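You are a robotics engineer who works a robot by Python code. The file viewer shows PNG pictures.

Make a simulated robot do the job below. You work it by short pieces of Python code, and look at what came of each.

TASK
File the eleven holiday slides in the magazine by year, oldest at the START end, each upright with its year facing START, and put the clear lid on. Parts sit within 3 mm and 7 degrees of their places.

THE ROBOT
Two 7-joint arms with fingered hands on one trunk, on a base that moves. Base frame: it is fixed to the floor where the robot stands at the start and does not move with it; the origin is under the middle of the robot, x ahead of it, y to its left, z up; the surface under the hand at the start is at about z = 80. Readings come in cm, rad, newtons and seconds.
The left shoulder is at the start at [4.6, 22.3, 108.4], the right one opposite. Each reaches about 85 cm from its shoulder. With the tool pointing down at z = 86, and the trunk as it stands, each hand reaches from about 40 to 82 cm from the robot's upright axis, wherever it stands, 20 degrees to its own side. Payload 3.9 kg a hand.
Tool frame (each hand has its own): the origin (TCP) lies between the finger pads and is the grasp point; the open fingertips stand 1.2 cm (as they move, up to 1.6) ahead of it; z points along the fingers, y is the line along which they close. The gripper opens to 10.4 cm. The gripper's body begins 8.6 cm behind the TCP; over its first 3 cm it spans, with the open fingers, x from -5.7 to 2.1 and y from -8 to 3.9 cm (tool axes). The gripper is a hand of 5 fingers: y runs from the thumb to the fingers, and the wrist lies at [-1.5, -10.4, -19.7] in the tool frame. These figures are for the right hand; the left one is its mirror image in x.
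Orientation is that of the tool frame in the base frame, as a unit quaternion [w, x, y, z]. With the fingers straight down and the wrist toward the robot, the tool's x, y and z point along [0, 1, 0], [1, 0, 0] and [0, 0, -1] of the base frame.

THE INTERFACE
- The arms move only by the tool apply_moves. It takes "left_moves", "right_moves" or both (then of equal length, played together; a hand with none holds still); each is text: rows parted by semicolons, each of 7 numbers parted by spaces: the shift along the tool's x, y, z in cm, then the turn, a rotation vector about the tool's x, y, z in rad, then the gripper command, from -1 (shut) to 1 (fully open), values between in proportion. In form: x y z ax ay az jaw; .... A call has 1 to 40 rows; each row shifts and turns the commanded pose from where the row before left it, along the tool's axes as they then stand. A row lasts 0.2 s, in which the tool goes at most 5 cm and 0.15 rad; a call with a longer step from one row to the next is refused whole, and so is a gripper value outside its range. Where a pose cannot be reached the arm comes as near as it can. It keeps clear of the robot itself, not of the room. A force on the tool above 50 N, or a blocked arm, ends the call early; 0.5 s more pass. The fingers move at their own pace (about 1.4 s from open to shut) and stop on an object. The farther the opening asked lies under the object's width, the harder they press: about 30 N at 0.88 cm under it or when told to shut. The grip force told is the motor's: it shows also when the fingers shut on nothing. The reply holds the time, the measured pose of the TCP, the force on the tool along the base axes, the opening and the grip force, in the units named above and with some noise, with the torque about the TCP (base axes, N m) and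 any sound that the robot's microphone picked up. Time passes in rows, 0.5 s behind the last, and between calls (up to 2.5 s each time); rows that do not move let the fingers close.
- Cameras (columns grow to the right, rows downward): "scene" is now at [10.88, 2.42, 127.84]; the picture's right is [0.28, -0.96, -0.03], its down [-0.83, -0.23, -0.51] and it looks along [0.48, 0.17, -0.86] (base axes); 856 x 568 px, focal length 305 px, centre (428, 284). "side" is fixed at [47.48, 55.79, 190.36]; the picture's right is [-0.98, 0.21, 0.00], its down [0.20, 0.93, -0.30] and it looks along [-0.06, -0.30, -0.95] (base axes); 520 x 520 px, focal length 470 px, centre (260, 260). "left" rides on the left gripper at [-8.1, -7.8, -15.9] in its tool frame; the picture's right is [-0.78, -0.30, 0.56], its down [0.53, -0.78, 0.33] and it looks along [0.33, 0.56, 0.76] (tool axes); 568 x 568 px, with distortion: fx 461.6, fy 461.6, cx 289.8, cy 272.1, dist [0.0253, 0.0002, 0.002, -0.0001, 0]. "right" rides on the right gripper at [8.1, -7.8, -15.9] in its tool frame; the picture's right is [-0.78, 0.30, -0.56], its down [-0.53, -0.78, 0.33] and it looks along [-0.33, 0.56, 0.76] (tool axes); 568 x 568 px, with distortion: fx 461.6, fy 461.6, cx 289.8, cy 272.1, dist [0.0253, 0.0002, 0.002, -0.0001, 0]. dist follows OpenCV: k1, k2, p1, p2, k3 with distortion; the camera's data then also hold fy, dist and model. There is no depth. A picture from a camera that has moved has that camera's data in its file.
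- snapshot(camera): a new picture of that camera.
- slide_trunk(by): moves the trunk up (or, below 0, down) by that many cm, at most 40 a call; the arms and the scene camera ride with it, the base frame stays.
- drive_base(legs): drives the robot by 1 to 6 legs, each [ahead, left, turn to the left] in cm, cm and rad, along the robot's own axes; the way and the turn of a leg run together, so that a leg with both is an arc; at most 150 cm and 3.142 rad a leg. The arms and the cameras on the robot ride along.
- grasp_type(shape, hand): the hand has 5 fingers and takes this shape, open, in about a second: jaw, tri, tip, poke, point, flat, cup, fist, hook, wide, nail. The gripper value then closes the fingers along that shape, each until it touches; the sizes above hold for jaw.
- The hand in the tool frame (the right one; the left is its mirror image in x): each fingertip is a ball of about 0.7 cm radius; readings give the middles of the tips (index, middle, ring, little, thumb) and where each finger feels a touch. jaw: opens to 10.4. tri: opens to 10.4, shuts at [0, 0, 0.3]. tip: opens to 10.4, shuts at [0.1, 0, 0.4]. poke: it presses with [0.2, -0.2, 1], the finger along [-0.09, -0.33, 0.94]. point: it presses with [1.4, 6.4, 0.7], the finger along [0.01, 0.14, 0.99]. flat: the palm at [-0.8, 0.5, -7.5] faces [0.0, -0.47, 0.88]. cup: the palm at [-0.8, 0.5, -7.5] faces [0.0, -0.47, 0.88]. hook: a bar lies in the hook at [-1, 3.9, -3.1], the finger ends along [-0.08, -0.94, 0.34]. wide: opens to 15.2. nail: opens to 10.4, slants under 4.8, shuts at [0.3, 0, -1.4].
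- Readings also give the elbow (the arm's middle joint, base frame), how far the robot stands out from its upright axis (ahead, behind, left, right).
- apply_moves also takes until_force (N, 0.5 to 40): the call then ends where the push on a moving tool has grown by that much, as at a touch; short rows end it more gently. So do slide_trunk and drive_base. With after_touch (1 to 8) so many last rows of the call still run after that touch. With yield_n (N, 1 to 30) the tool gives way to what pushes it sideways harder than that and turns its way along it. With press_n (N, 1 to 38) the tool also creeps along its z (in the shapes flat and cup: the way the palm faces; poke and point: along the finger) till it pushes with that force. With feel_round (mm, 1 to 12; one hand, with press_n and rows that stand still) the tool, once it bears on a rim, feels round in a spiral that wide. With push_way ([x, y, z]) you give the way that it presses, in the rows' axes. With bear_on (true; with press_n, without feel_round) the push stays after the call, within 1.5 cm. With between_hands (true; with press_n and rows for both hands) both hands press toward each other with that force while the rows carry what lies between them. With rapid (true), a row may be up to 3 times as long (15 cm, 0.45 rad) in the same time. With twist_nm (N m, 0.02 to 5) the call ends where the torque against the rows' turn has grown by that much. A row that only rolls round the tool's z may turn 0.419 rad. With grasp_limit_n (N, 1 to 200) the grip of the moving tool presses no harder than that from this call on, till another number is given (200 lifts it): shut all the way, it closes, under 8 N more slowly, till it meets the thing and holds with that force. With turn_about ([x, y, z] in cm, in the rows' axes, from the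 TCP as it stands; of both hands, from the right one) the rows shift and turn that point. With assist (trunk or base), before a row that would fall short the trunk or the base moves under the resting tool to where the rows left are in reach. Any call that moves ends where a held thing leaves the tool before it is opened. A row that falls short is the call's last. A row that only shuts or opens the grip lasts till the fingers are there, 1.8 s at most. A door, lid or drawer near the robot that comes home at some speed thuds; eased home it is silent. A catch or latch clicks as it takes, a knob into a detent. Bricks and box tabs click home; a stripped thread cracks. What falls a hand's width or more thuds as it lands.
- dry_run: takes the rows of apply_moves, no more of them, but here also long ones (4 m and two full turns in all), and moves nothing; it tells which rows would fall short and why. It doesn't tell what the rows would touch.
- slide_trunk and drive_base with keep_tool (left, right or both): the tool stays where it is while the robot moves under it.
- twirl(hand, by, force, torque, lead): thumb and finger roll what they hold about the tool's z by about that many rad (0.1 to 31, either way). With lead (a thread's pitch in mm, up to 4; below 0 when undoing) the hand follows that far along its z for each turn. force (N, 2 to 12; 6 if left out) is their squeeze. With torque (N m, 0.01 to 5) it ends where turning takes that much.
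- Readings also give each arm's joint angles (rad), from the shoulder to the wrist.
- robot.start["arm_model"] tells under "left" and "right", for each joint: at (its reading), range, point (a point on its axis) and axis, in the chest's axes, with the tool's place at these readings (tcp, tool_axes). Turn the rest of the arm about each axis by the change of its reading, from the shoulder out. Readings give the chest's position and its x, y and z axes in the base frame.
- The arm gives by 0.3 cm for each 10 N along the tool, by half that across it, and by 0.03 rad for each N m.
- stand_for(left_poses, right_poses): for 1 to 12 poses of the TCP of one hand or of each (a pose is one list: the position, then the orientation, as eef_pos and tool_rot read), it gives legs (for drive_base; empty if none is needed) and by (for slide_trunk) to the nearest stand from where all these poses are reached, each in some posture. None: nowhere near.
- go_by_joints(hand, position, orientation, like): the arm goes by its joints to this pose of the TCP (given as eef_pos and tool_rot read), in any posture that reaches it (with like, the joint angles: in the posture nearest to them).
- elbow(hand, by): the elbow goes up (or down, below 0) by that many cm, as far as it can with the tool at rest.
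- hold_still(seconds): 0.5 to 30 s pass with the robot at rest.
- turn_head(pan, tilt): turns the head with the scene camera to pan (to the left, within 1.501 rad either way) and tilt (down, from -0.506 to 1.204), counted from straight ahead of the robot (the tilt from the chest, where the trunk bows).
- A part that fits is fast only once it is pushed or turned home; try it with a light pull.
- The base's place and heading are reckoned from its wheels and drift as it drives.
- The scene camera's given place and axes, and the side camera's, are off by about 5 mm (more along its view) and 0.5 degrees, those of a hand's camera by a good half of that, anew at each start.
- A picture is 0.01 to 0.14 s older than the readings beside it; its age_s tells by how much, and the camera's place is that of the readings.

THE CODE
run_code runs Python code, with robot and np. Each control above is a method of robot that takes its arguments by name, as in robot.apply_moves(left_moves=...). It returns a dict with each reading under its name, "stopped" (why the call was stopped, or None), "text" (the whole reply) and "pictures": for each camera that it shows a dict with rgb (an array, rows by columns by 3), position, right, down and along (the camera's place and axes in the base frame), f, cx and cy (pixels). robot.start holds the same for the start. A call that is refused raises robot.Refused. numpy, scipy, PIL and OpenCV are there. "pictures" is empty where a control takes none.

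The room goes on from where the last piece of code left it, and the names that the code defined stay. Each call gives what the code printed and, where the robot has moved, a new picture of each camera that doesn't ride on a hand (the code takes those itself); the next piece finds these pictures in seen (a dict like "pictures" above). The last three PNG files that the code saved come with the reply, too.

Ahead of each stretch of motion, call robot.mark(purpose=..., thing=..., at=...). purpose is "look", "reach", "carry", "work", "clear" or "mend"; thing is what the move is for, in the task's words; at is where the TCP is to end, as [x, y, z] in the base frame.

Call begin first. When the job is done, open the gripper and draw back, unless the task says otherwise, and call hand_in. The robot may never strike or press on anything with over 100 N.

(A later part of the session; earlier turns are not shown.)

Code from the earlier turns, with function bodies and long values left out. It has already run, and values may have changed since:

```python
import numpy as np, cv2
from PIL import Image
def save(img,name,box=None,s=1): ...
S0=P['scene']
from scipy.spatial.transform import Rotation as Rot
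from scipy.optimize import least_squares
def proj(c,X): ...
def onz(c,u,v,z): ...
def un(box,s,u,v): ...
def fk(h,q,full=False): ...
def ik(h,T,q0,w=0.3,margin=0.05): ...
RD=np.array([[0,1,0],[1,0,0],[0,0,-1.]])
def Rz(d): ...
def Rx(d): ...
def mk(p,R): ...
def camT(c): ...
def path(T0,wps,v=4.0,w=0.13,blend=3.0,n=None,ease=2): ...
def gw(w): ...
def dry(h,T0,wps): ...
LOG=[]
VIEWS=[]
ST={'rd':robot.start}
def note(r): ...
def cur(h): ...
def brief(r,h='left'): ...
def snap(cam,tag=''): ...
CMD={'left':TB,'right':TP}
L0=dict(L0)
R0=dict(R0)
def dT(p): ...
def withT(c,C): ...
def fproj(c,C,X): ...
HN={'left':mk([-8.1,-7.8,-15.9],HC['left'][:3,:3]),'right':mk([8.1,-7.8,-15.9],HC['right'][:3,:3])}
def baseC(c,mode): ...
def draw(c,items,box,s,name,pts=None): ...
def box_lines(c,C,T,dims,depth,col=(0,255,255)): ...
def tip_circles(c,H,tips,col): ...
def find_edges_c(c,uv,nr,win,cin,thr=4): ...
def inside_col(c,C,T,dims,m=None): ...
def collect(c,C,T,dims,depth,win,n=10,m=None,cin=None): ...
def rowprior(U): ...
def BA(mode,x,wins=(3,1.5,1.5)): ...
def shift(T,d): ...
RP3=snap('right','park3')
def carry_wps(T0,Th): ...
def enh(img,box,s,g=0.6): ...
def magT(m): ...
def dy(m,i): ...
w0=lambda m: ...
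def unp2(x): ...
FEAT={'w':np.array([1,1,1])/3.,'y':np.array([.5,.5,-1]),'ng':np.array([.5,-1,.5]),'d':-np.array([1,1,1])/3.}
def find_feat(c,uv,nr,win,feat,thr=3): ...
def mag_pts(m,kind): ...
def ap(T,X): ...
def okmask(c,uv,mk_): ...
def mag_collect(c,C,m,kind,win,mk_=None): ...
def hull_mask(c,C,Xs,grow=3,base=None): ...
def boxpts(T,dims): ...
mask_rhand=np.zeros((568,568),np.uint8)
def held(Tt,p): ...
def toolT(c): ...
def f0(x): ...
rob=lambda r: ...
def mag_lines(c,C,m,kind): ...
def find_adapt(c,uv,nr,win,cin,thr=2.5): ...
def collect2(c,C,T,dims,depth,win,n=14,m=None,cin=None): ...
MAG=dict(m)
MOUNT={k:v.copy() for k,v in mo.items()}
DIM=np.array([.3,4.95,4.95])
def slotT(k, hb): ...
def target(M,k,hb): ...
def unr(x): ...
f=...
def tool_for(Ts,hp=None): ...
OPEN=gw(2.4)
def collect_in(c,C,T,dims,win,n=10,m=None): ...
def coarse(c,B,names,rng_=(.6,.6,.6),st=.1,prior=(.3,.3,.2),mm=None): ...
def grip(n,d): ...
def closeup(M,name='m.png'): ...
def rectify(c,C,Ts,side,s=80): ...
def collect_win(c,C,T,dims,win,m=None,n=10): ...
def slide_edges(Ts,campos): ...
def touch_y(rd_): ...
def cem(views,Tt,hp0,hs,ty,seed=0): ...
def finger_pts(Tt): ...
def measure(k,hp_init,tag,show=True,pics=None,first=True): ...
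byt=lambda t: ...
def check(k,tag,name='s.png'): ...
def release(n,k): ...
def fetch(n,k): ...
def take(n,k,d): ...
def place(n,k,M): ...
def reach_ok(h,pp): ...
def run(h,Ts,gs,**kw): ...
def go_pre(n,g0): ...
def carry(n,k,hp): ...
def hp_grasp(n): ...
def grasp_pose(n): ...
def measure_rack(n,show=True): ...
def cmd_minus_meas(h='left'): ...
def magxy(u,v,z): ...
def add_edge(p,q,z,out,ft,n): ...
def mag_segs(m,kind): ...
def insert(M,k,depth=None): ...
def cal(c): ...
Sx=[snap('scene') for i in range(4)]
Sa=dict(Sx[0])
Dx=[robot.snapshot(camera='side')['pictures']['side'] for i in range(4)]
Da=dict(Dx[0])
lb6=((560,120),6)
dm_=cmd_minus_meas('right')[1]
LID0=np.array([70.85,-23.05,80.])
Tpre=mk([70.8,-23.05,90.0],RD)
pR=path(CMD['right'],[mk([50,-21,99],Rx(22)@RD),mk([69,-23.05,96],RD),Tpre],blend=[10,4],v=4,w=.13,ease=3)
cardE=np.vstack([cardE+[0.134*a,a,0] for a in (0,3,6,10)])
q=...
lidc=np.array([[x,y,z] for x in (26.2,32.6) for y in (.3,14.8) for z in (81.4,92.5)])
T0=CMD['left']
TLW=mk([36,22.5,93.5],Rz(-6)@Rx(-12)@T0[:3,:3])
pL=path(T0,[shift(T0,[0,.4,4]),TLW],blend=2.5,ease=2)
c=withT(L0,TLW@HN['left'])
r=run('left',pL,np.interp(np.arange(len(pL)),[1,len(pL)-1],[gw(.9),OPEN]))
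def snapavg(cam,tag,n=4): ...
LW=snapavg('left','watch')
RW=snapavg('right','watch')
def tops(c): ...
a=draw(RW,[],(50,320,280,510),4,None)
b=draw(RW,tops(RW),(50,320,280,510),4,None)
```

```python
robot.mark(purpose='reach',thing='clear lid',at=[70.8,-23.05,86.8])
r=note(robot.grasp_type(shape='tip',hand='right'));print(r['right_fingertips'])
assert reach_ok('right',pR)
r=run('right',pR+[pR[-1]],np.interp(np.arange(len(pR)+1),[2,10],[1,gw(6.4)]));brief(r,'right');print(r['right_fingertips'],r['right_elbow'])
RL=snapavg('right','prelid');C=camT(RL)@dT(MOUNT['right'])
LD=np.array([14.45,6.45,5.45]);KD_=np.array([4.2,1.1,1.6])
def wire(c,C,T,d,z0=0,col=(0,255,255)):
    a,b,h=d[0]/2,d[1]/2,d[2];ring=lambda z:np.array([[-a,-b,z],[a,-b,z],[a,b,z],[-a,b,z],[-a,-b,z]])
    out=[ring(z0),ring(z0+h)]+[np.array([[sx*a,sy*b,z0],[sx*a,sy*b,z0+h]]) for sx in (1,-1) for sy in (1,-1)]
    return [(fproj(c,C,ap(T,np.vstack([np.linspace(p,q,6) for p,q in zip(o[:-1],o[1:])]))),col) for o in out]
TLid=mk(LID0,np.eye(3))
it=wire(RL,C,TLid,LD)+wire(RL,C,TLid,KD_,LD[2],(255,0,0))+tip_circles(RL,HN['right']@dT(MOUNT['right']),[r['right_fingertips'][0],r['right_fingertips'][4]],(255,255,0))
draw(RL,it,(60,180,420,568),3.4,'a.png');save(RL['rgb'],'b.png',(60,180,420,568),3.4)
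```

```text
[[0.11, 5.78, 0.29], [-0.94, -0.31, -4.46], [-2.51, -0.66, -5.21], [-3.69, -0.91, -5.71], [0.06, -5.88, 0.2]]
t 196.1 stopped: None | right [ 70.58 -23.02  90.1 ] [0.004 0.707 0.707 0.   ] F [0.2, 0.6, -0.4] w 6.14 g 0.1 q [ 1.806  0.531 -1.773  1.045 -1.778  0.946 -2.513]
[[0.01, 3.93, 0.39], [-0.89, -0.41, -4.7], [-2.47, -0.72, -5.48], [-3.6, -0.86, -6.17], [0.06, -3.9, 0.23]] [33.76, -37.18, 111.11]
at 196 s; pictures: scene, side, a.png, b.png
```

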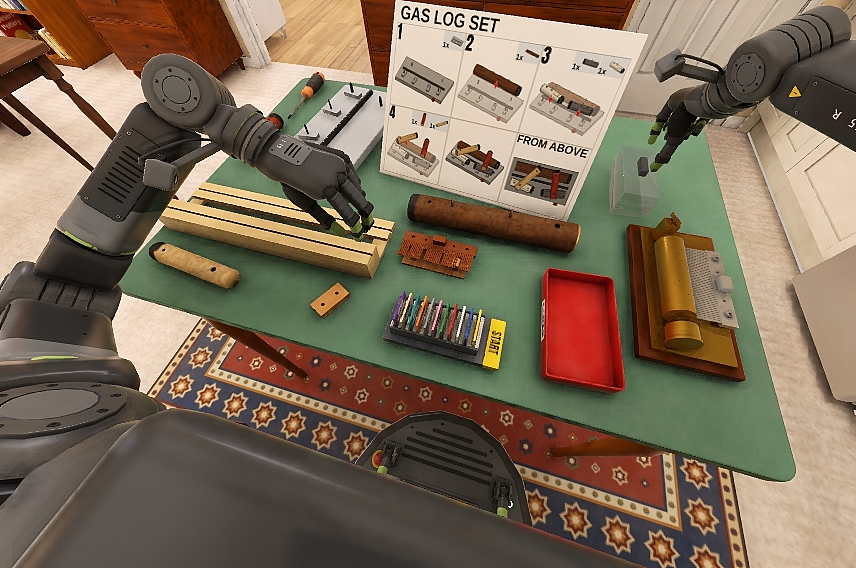

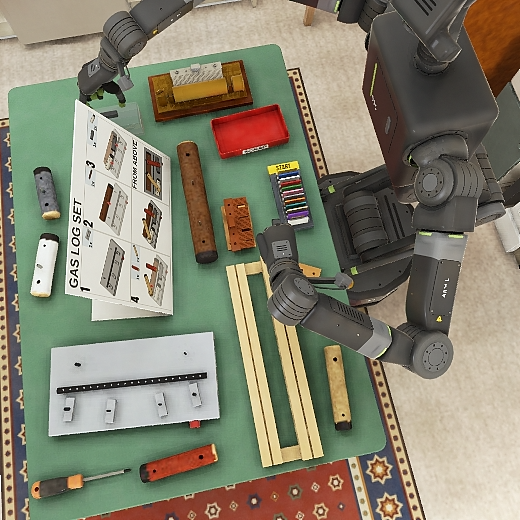

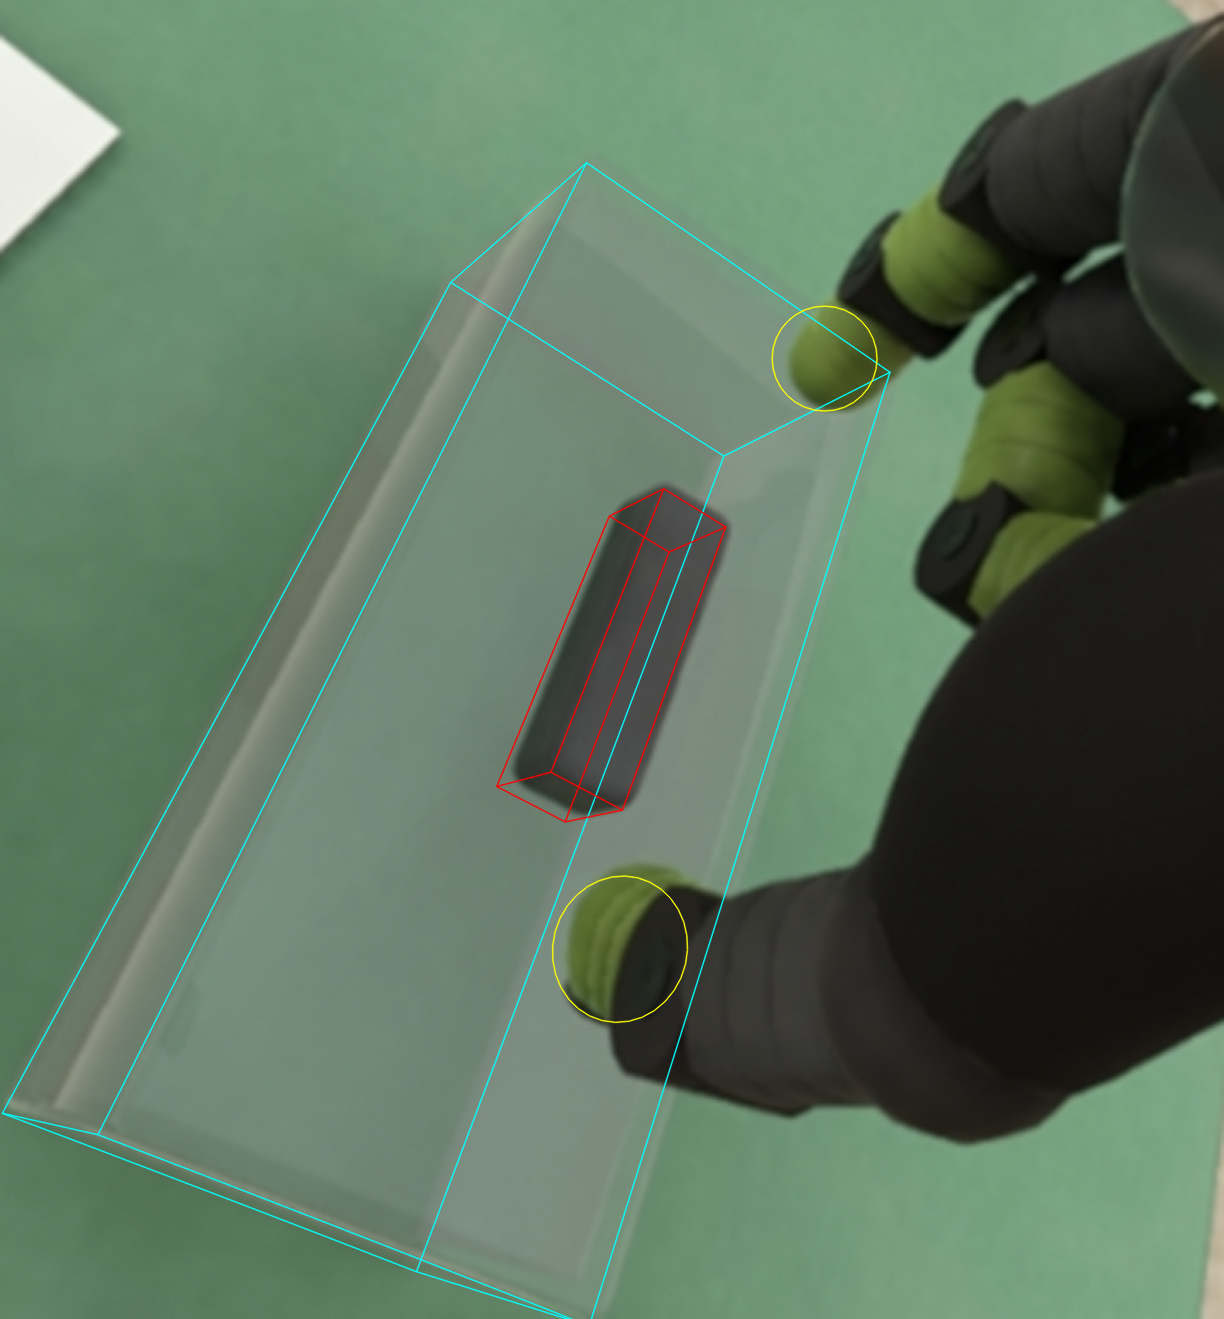

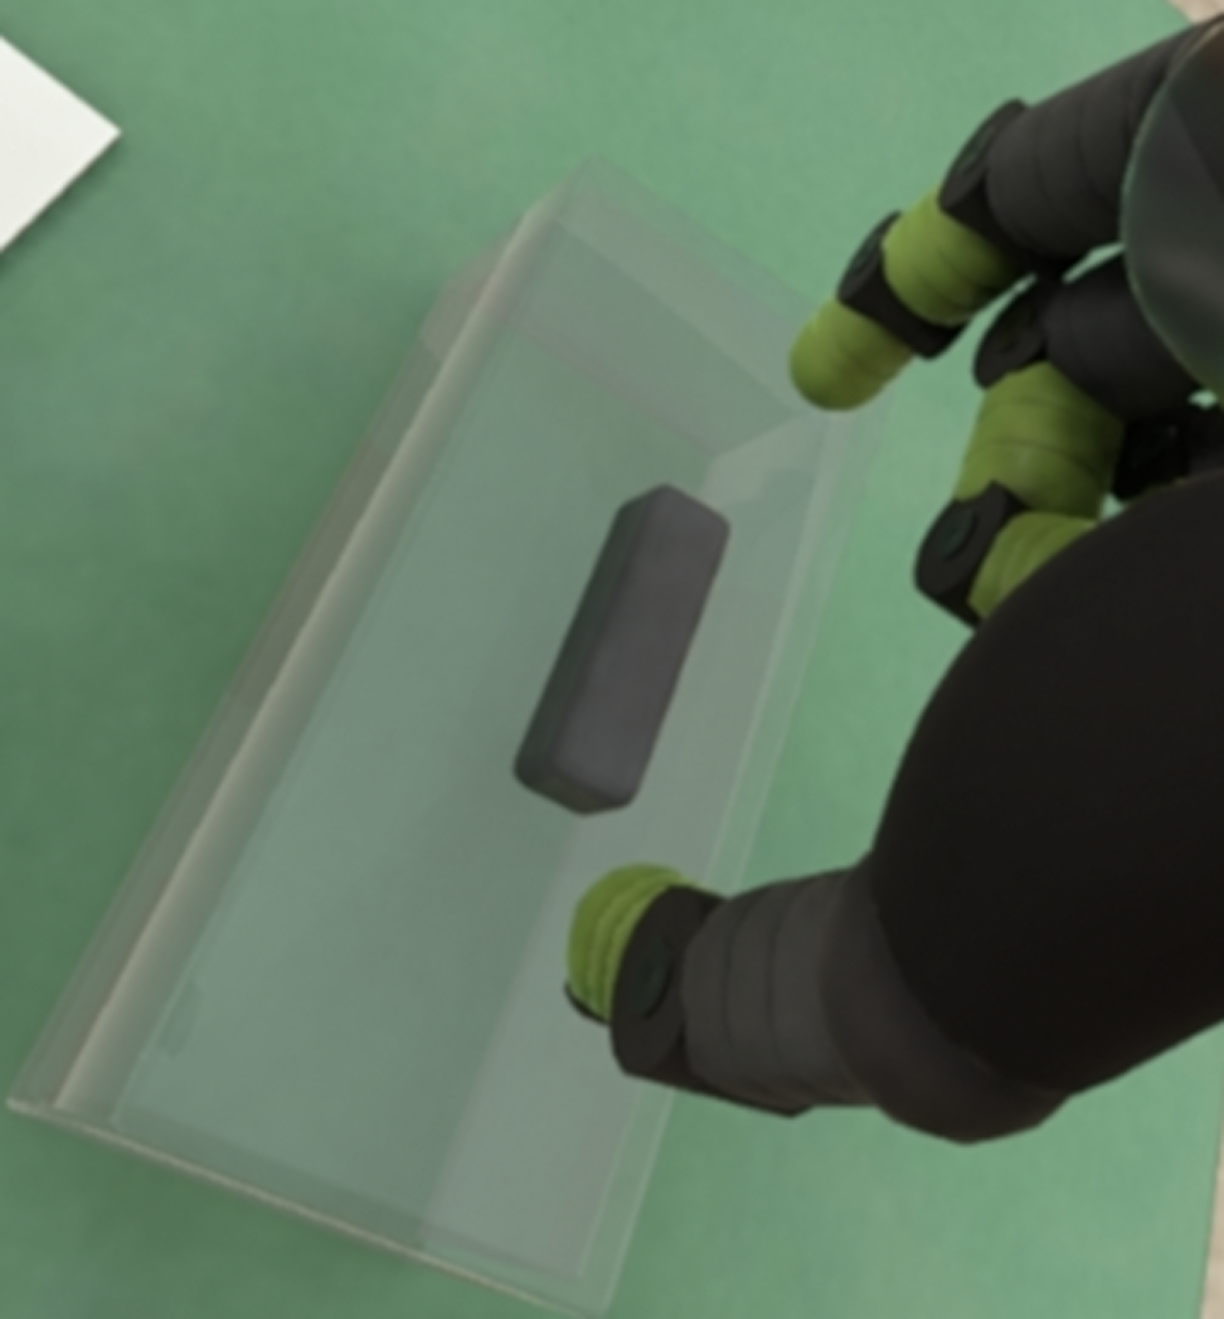

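```python
def greenish(a):
    a=a.astype(float);return np.clip(((a[...,1]-a[...,2])/(a[...,1]+10)-.33)*8,0,1).astype(np.float32)
Lm=cv2.warpAffine(L0['rgb'],np.array([[-1,0,2*289.8],[0,1,0.]]),(568,568));gl,gr=greenish(Lm),greenish(R0['rgb'])
tl=np.array(robot.start['left_fingertips']);tr_=np.array(robot.start['right_fingertips']);HLc=HN['left']@dT(MOUNT['left']);TO=[]
for i in (0,1,2,4):
    p=fproj(L0,HLc,tl[i][None])[0];p[0]=2*289.8-p[0];u,v=np.round(p).astype(int);w=20
    t=gl[v-w:v+w,u-w:u+w];s=gr[v-w-14:v+w+14,u-w-14:u+w+14];R_=cv2.matchTemplate(s,t,cv2.TM_CCOEFF_NORMED);j=np.unravel_index(R_.argmax(),R_.shape)
    sub=lambda a,b,c_:.5*(a-c_)/(a-2*b+c_)
    d=np.array([j[1]-14+sub(*R_[j[0],j[1]-1:j[1]+2]),j[0]-14+sub(*R_[j[0]-1:j[0]+2,j[1]])]);TO.append((tr_[i],p+d))
    print(i,p,d,R_.max(),'vs present right mount',p+d-fproj(R0,HN['right']@dT(MOUNT['right']),tr_[i][None])[0])
g=RL['rgb'].astype(float);ch=np.clip((g[...,1]-(g[...,0]+g[...,2])/2-0)*5,0,255).astype(np.uint8)
Image.fromarray(cv2.resize(ch[180:568,50:420],None,fx=3.4,fy=3.4,interpolation=cv2.INTER_CUBIC)).save('a.png')
```

```text
0 [308.182 258.334] [  0.726 -11.174] 0.93865365 vs present right mount [5.055 1.709]
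1 [332.778 275.415] [  2.109 -10.802] 0.849966 vs present right mount [ 5.837 -0.487]
2 [364.621 290.884] [ 1.609 -8.716] 0.8766679 vs present right mount [4.145 1.589]
4 [232.87  517.002] [-2.608 -3.187] 0.8883665 vs present right mount [ 9.187 -5.509]
at 196 s; pictures: a.png
```

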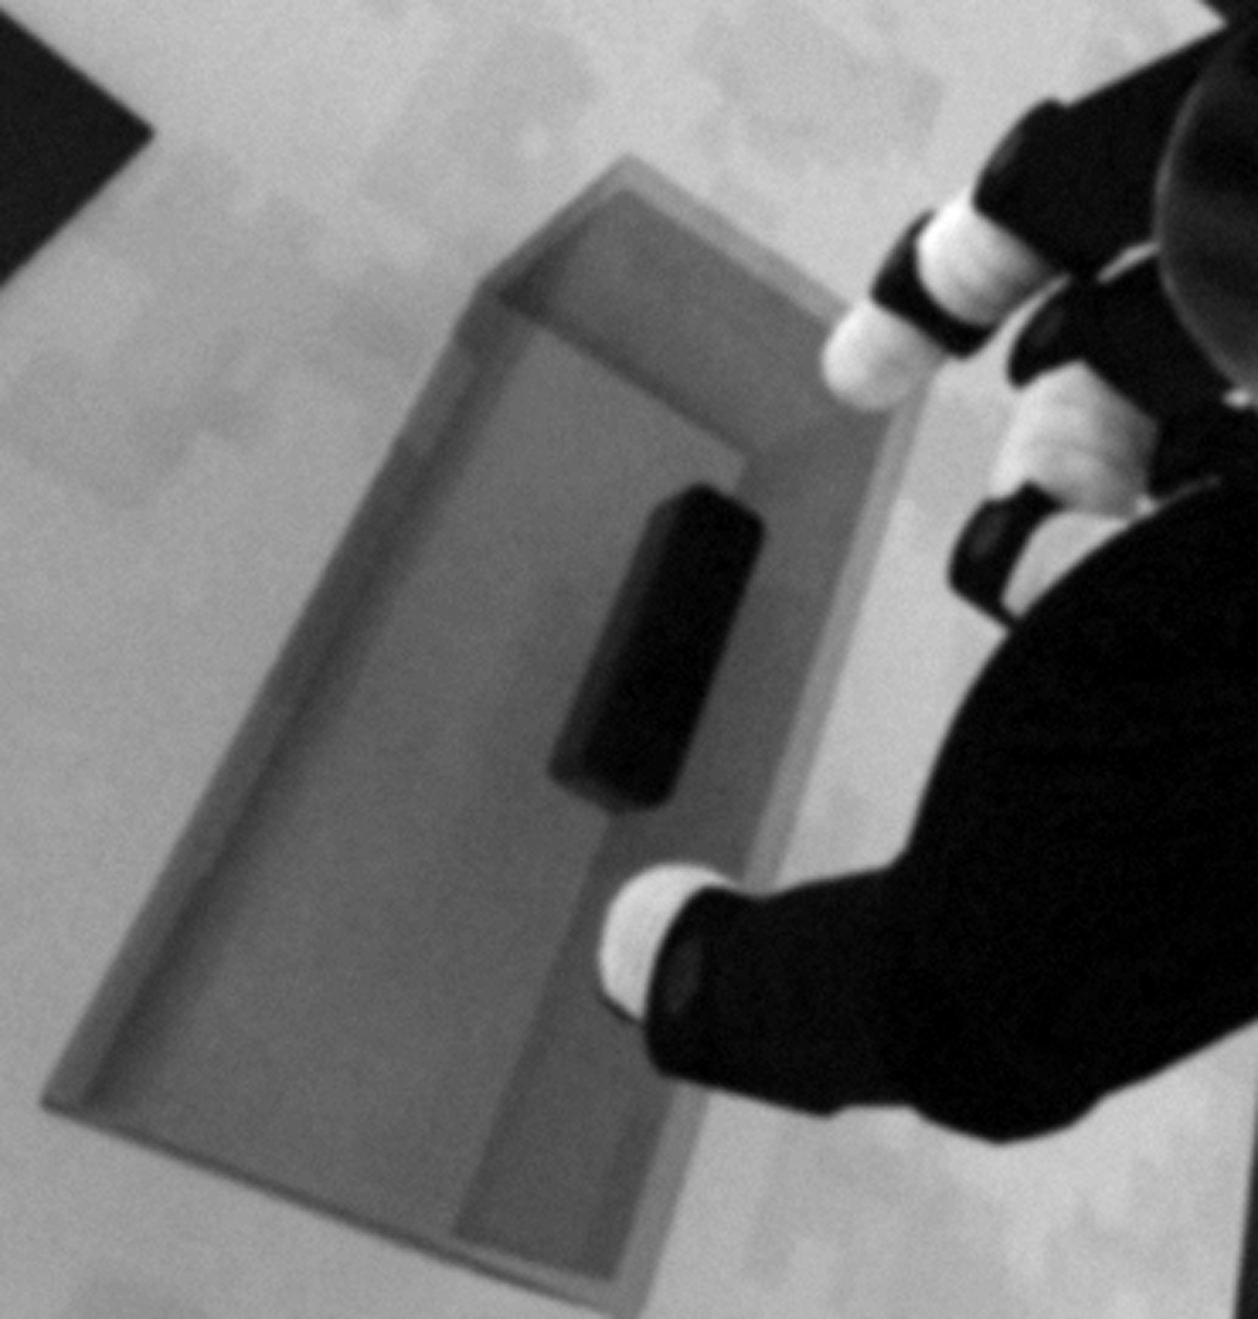

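```python
FEAT['g']=-FEAT['ng']
def box_edges(d,z0=0):
    a,b,h=d[0]/2,d[1]/2,d[2];E=[]
    for s in (1,-1):
        for z,fz in ((z0,('z',-1)),(z0+h,('z',1))):
            E.append(((-a,s*b,z),(a,s*b,z),('y',s),fz));E.append(((s*a,-b,z),(s*a,b,z),('x',s),fz))
        for t in (1,-1): E.append(((s*a,t*b,z0),(s*a,t*b,z0+h),('x',s),('y',t)))
    return E
def sil_idx(T,d,campos,z0=0):
    e=np.linalg.inv(T)@np.r_[campos,1];vis={('x',1):e[0]>d[0]/2,('x',-1):e[0]<-d[0]/2,('y',1):e[1]>d[1]/2,('y',-1):e[1]<-d[1]/2,('z',1):e[2]>z0+d[2],('z',-1):e[2]<z0}
    return [i for i,(A,B,f1,f2) in enumerate(box_edges(d,z0)) if vis[f1]!=vis[f2]]
def edge_pts(d,z0,ix,t):
    E=np.array([[e[0],e[1]] for e in box_edges(d,z0)]);return E[ix,0]+(E[ix,1]-E[ix,0])*t[:,None]
def collect_box(c,C,T,d,z0,win,feat,step=.4,mm=None,m0=.1,thr=1.2,idx=None):
    E=box_edges(d,z0);ix=[];t=[]
    for i in (sil_idx(T,d,C[:3,3],z0) if idx is None else idx):
        L_=np.linalg.norm(np.subtract(E[i][0],E[i][1]));n=max(3,int(L_/step));ix+=[i]*n;t+=list(np.linspace(m0,1-m0,n))
    ix=np.array(ix);t=np.array(t);uv=fproj(c,C,ap(T,edge_pts(d,z0,ix,t)));dd=fproj(c,C,ap(T,edge_pts(d,z0,ix,t+.001)))-uv;dd/=np.linalg.norm(dd,axis=1)[:,None];nr=np.c_[-dd[:,1],dd[:,0]]
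    ctr=fproj(c,C,ap(T,np.array([[0,0,z0+d[2]/2]])))[0];nr*=np.sign(((uv-ctr)*nr).sum(1))[:,None]
    off,ok=find_feat(c,uv,nr,win,np.tile(FEAT[feat],(len(uv),1)),thr);ok&=okmask(c,uv,mm)
    return ix[ok],t[ok],(uv+off[:,None]*nr)[ok],nr[ok]
mask_tip=np.zeros((568,568),np.uint8);cv2.fillPoly(mask_tip,[np.array([(288,285),(305,250),(350,200),(568,150),(568,568),(420,568),(335,522),(240,502),(222,470),(226,440),(250,428),(280,436),(318,425),(325,365),(325,300),(305,305)])],1)
vsR=[R0,RP3,RL]
z0_=np.r_[np.zeros(6),np.zeros(18),LID0,0,LD,KD_,np.zeros(6)];zs=np.r_[[.3,.3,.5,.005,.005,.005],np.tile([.12]*3+[.002]*3,3),[.5,.5,.15,.03],[.2,.2,.2],[.2,.15,.2],[.15]*3+[.003]*3]
x=z0_.copy();x[:6]=MOUNT['right']+[-.2,0,-.2,0,0,0]
def unl(x):
    Cs={id(c):camT(c)@dT(x[:6])@dT(x[6+6*i:12+6*i]) for i,c in enumerate(vsR)};Cs[id(Sa)]=camT(Sa)@dT(MOUNT['scene'])@dT(x[34:40])
    return Cs,mk(x[24:27],Rz(np.degrees(x[27]))),x[28:31],x[31:34]
s12=((595,135),12)
LPO=[(Sa,lambda d,k:(-d[0]/2,d[1]/2,0),un(*s12,165,945),.5),(Sa,lambda d,k:(-d[0]/2,-d[1]/2,0),un(*s12,552,1020),.5),(Sa,lambda d,k:(-d[0]/2,-d[1]/2,d[2]),un(*s12,770,778),.5),(Sa,lambda d,k:(d[0]/2,-d[1]/2,d[2]),un(*s12,695,205),.5),(Sa,lambda d,k:(d[0]/2,d[1]/2,d[2]),un(*s12,312,148),.5),
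     (Sa,lambda d,k:(0,0,d[2]+k[2]),un(*s12,571,368),.4),
     (RL,lambda d,k:(d[0]/2,d[1]/2,d[2]),un((50,180),3.4,627,152),1),(RL,lambda d,k:(-d[0]/2,d[1]/2,0),un((50,180),3.4,39,1103),1),(RL,lambda d,k:(d[0]/2,d[1]/2,0),un((50,180),3.4,482,281),1),(RL,lambda d,k:(-d[0]/2,-d[1]/2,d[2]),un((50,180),3.4,637,1322),1.5)]
C0={id(c):camT(c)@dT(MOUNT['right']) for c in (R0,RP3)}
EMr=[(R0,'R0',*mag_collect(R0,C0[id(R0)],MAG,'R0',2.5)),(RP3,'R',*mag_collect(RP3,C0[id(RP3)],MAG,'R',2.5,mask_rhand))];PPm={k:ap(magT(MAG),mag_pts(MAG,k)[0]) for k in ('R0','R')}
for it,win in enumerate((0,5,2.5,1.5)):
    Cs,T,d_,k_=unl(x)
    EL=[] if not win else [(0,*collect_box(RL,Cs[id(RL)],T,d_,0,min(win,2.5),'ng',.4,mask_tip)),(1,*collect_box(RL,Cs[id(RL)],T,k_,d_[2],win,'ng',.2,mask_tip,.25))]
    def f(x):
        Cs,T,d_,k_=unl(x);r=[((fproj(c,Cs[id(c)],PPm[k][ix])-uv)*nr).sum(1) for c,k,ix,uv,nr in EMr]
        r+=[((fproj(RL,Cs[id(RL)],ap(T,edge_pts(k_ if w else d_,d_[2] if w else 0,ix,t)))-uv)*nr).sum(1) for w,ix,t,uv,nr in EL];f.r=r
        rp=np.concatenate([(fproj(c,Cs[id(c)],ap(T,np.array([g(d_,k_)])))[0]-uv)/s for c,g,uv,s in LPO])
        f.rt=(fproj(R0,HN['right']@dT(x[:6]),np.array([a[0] for a in TO]))-np.array([a[1] for a in TO])).ravel()
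        return np.r_[rob(np.concatenate(r)/.4)*.5,rob(rp),f.rt/1.2,(x-z0_)/zs]
    o=least_squares(f,x);x=o.x
f(x);Cs,T,d_,k_=unl(x);print(o.cost,[(len(a),np.median(np.abs(a)).round(2)) for a in f.r],f.rt);print('mount',x[:6],'views',x[6:24].reshape(3,6),'lid',x[24:28],d_,k_,x[34:])
XL=x.copy();TtR=Cs[id(RL)]@np.linalg.inv(HN['right']@dT(x[:6]));rel=np.linalg.inv(TtR)@T;print('knob top in tool',ap(rel,np.array([[0,0,d_[2]+k_[2]]])),np.degrees(Rot.from_matrix(rel[:3,:3]@RD).as_rotvec()))
draw(RL,wire(RL,Cs[id(RL)],T,d_)+wire(RL,Cs[id(RL)],T,k_,d_[2],(255,0,0))+wire(RL,Cs[id(RL)],T,d_-[.4,.4,.2],0,(255,255,0)),(50,200,380,568),3.6,'a.png',np.vstack([e[3] for e in EL]));
```

```text
26.47999840516484 [(52, np.float64(0.14)), (142, np.float64(0.12)), (112, np.float64(0.17)), (64, np.float64(0.16))] [ 0.206 -1.282 -1.14   0.774  0.035 -1.373 -0.378  1.413]
mount [-0.194  0.062  0.425  0.001  0.003  0.001] views [[ 0.061 -0.052  0.08  -0.     0.001  0.001]
 [ 0.226 -0.019  0.053  0.001  0.001 -0.001]
 [-0.021  0.038  0.119 -0.     0.    -0.   ]] lid [ 70.679 -22.793  80.127   0.   ] [14.331  6.502  5.702] [4.145 1.152 1.447] [-0.055 -0.01  -0.053  0.    -0.    -0.001]
knob top in tool [[0.174 0.115 2.676]] [ 0.212  0.271 -0.059]
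at 196 s; pictures: a.png
```

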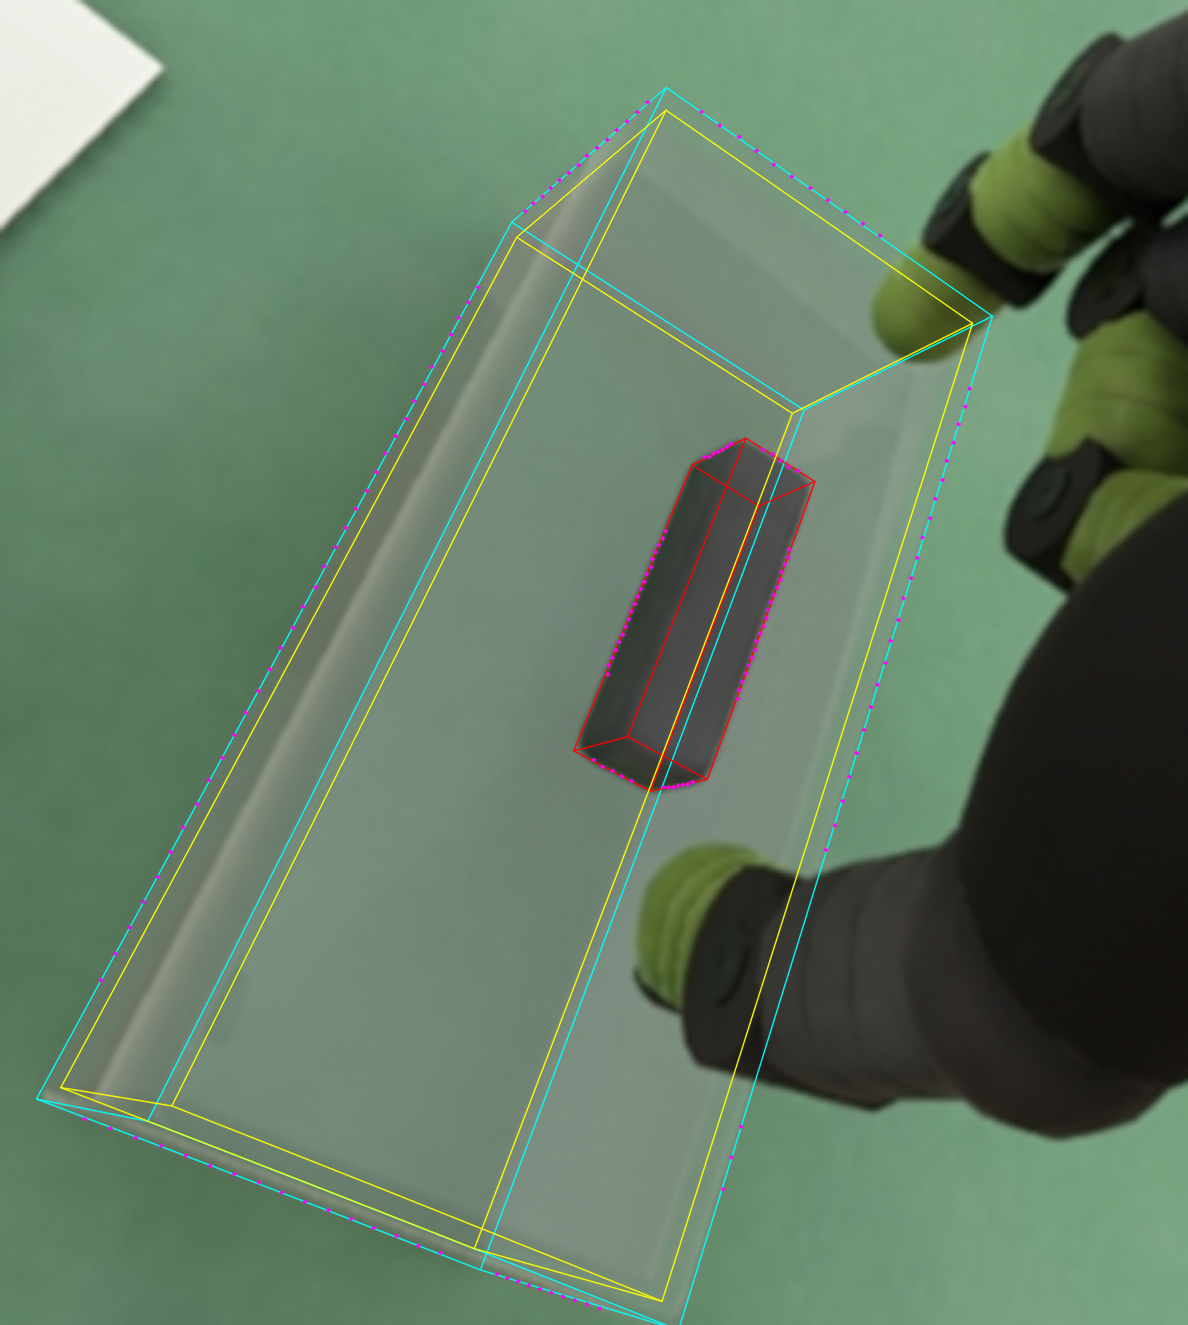

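```python
MOUNT['right_old']=MOUNT['right'].copy();MOUNT['right']=XL[:6].copy();LD=XL[28:31].copy();KD_=XL[31:34].copy()
Tg=shift(CMD['right'],[.13,.14,-2.78]);pp=path(CMD['right'],[Tg],v=1.3,ease=1)
r=run('right',pp+[Tg],[gw(6.4)]*len(pp)+[-1],grasp_limit_n=15);brief(r,'right');print(r['right_fingertips'],r.get('right_touch'))
RG=snapavg('right','griplid');C=camT(RG)@dT(MOUNT['right']);TLid=unl(XL)[1]
draw(RG,wire(RG,C,TLid,LD)+wire(RG,C,TLid,KD_,LD[2],(255,0,0)),(30,150,400,568),3.2,'a.png');
```

```text
t 199.8 stopped: None | right [ 70.86 -22.89  87.4 ] [0.004 0.707 0.707 0.   ] F [-0.7, -0.1, -0.5] w 3.77 g 14.8 q [ 1.761  0.52  -1.782  1.026 -1.801  0.901 -2.499]
[[-0.08, 2.47, 0.37], [-0.95, -0.31, -5.81], [-2.53, -0.56, -6.39], [-3.6, -0.63, -6.97], [-0.02, -2.74, 0.33]] [[-0.03, 2.15, 0.38], None, None, None, [0.01, -2.42, 0.27]]
at 200 s; pictures: scene, side, a.png
```

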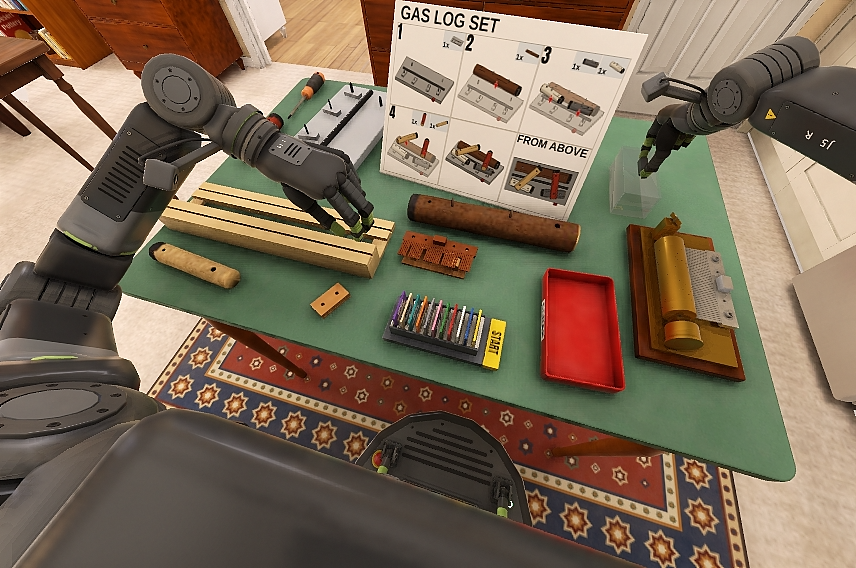

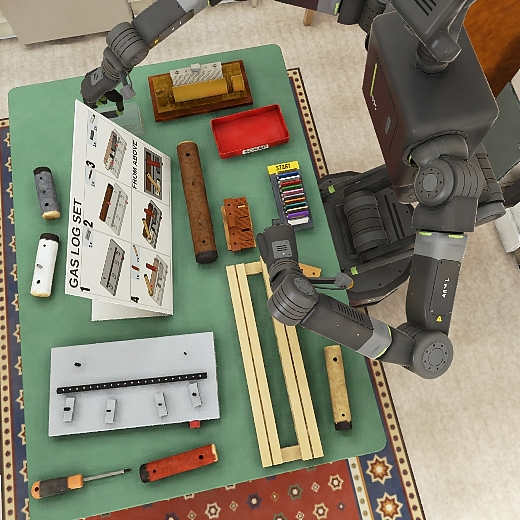

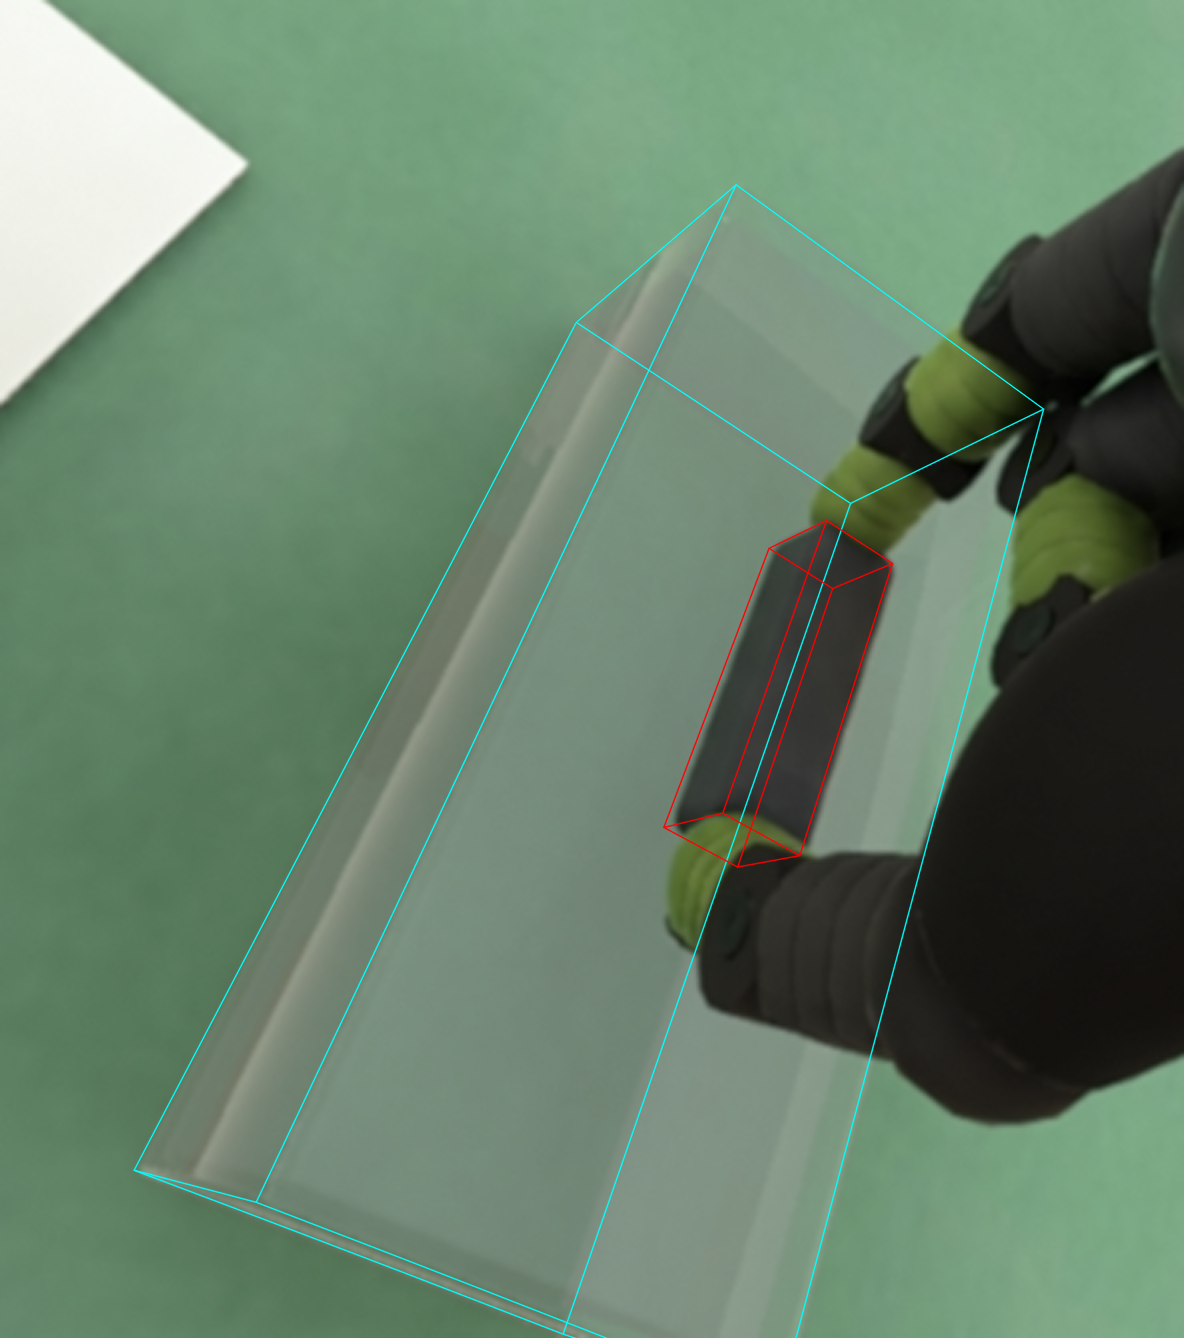

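```python
import inspect
a=snapavg('right','RG2'); b=snapavg('side','S'); s_=snapavg('scene','Sc')
Cr=camT(a)@dT(MOUNT['right'])
it=wire(a,Cr,TLid,LD)+wire(a,Cr,TLid,KD_,z0=LD[2],col=(255,255,0))
draw(a,it,(0,0,568,568),2,'a.png')
Image.fromarray(cv2.resize(b['rgb'],None,fx=2,fy=2,interpolation=cv2.INTER_CUBIC)).save('b.png')
Image.fromarray(cv2.resize(s_['rgb'],None,fx=1.5,fy=1.5,interpolation=cv2.INTER_CUBIC)).save('c.png')
print(FEAT)
```

```text
{'w': array([0.333, 0.333, 0.333]), 'y': array([ 0.5,  0.5, -1. ]), 'ng': array([ 0.5, -1. ,  0.5]), 'd': array([-0.333, -0.333, -0.333]), 'g': array([-0.5,  1. , -0.5])}
at 200 s; pictures: a.png, b.png, c.png
```

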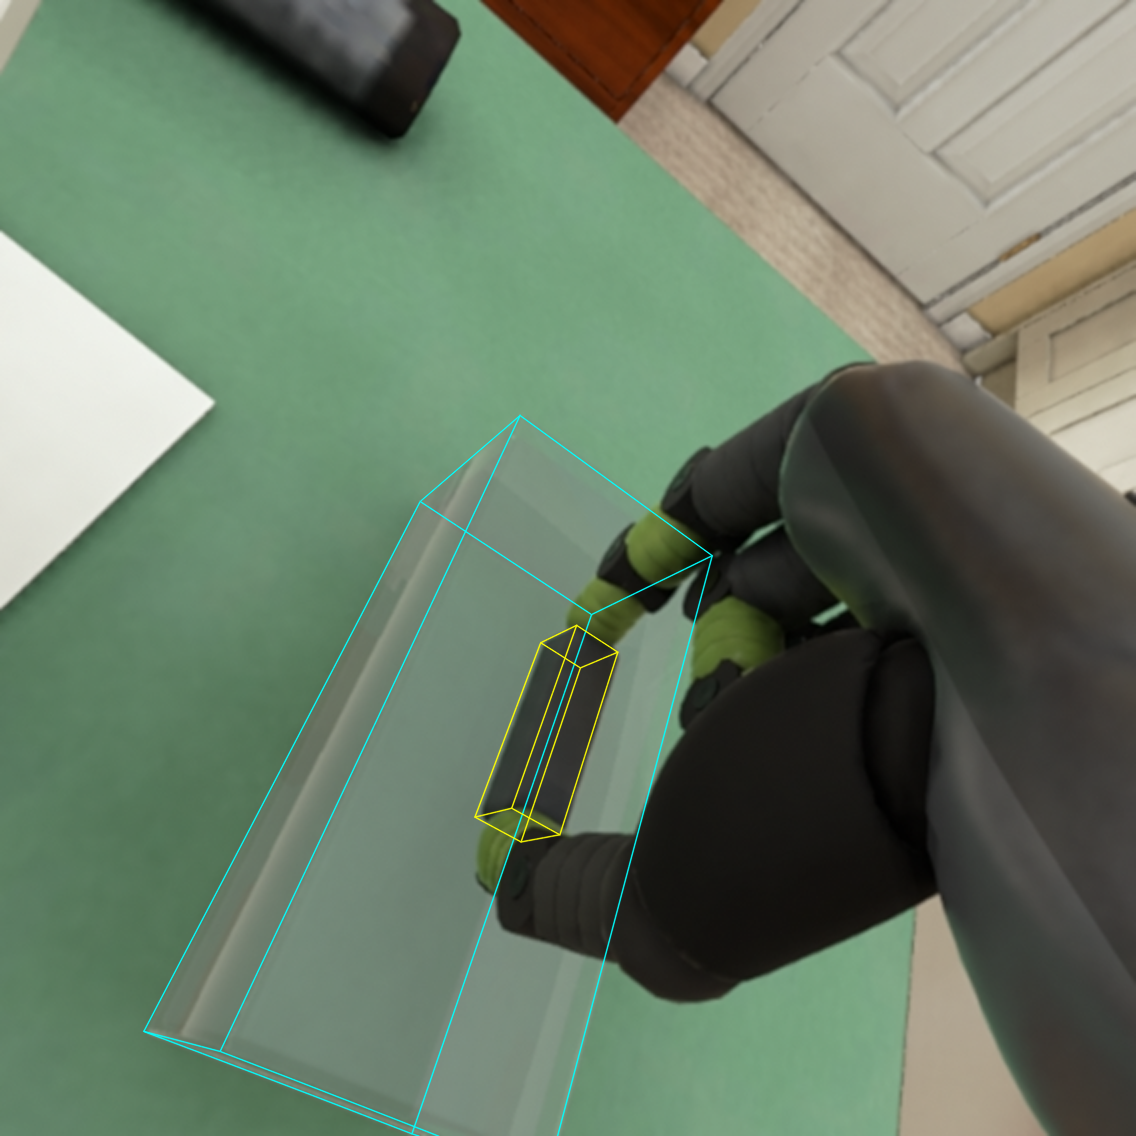

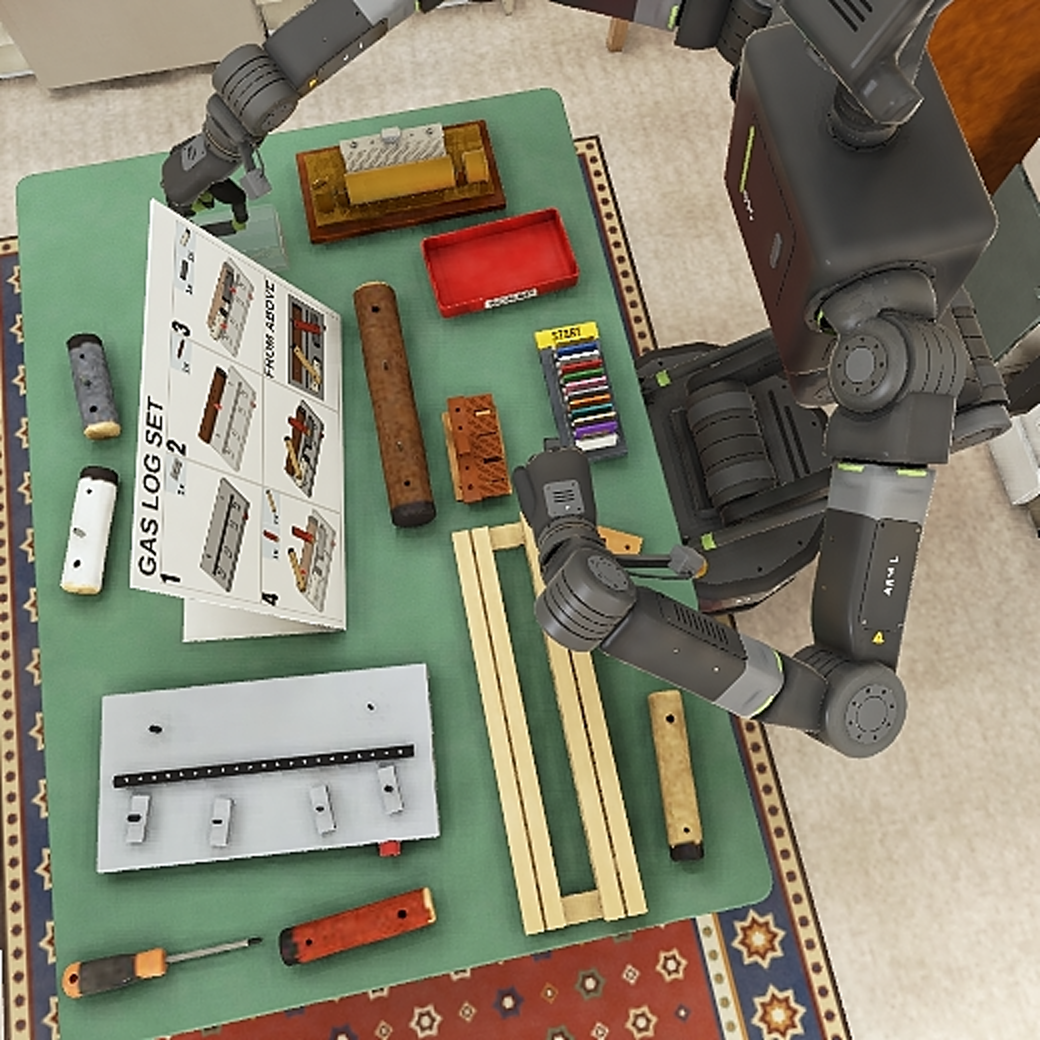

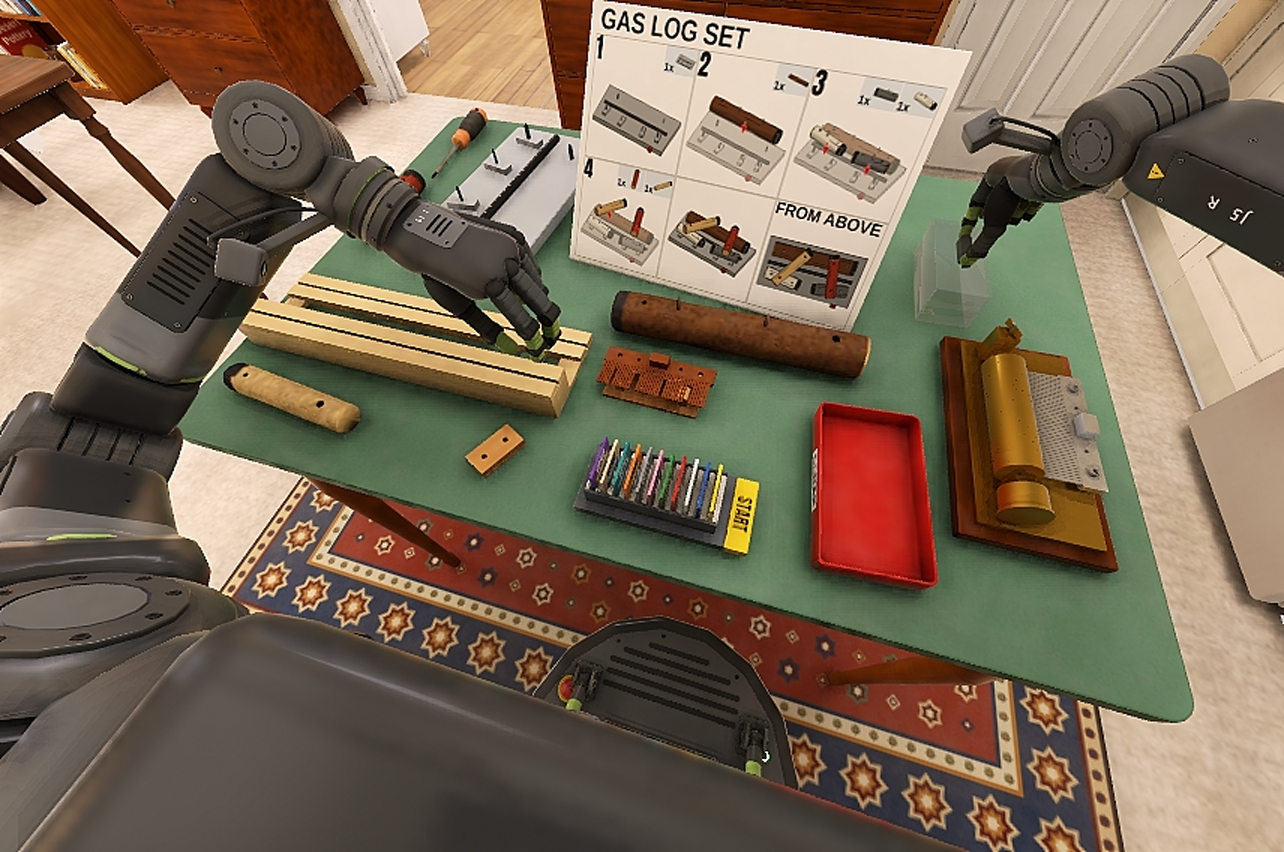

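```python
Tr=cur('right'); 
HC=HN['right']@dT(MOUNT['right'])   # hand->true cam
HL=HC@np.linalg.inv(Cr)@TLid        # lid in the hand
print(HL.round(3))
W1=[mk([70.7,-22.9,92.5],RD),mk([67.5,-22.6,98.5],RD)]
W2=[mk([53,-20.5,99],Rz(5)@RD),mk([40,-6,99],Rz(55)@RD),mk([29.4,7.7,96.0],Rz(90)@RD)]
pp=path(CMD['right'],W1+W2,v=3.5,w=0.11,blend=4)
print(len(pp),reach_ok('right',pp))
for T in pp[::2]:
    L=T@HL; cs=ap(L,np.array([[sx*7.17,sy*3.25,0] for sx in(1,-1) for sy in (1,-1)]))
    print(T[:3,3].round(1), round(np.degrees(np.arctan2(L[1,0],L[0,0])),0), cs[:,:2].round(1).tolist(), cs[:,2].min().round(1))
```

```text
[[ 0.001  1.    -0.002  0.061]
 [ 1.    -0.001  0.004 -0.156]
 [ 0.004 -0.002 -1.     7.237]
 [ 0.     0.     0.     1.   ]]
23 True
[ 70.9 -22.9  88.4] 0.0 [[77.9, -19.6], [77.9, -26.1], [63.6, -19.6], [63.6, -26.1]] 81.1
[ 69.8 -22.8  93.9] 0.0 [[76.9, -19.5], [76.9, -26.0], [62.5, -19.5], [62.5, -26.0]] 86.7
[ 65.2 -22.3  98.4] 1.0 [[72.1, -18.8], [72.2, -25.3], [57.8, -19.1], [57.9, -25.6]] 91.2
[ 58.4 -21.3  98.8] 3.0 [[65.2, -17.6], [65.6, -24.1], [50.9, -18.4], [51.3, -24.9]] 91.5
[ 52.1 -19.1  99. ] 10.0 [[58.4, -14.6], [59.5, -21.0], [44.3, -17.1], [45.4, -23.5]] 91.7
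[ 48.5 -15.5  99. ] 22.0 [[53.8, -9.8], [56.2, -15.8], [40.5, -15.2], [43.0, -21.2]] 91.7
[ 45.3 -11.9  99. ] 35.0 [[49.2, -5.2], [52.9, -10.6], [37.4, -13.4], [41.1, -18.7]] 91.7
[42.1 -8.4 99. ] 47.0 [[44.5, -1.0], [49.2, -5.4], [34.7, -11.4], [39.4, -15.9]] 91.7
[38.7 -4.3 98.6] 59.0 [[39.4, 3.4], [45.0, 0.1], [32.1, -8.9], [37.7, -12.2]] 91.3
[35.   0.5 97.6] 72.0 [[34.1, 8.2], [40.2, 6.1], [29.5, -5.4], [35.7, -7.5]] 90.3
[31.3  5.3 96.5] 84.0 [[28.7, 12.6], [35.2, 11.9], [27.2, -1.6], [33.7, -2.3]] 89.3
[29.4  7.7 96. ] 90.0 [[26.1, 14.7], [32.6, 14.7], [26.1, 0.4], [32.6, 0.4]] 88.7
at 200 s; pictures: scene, side
```

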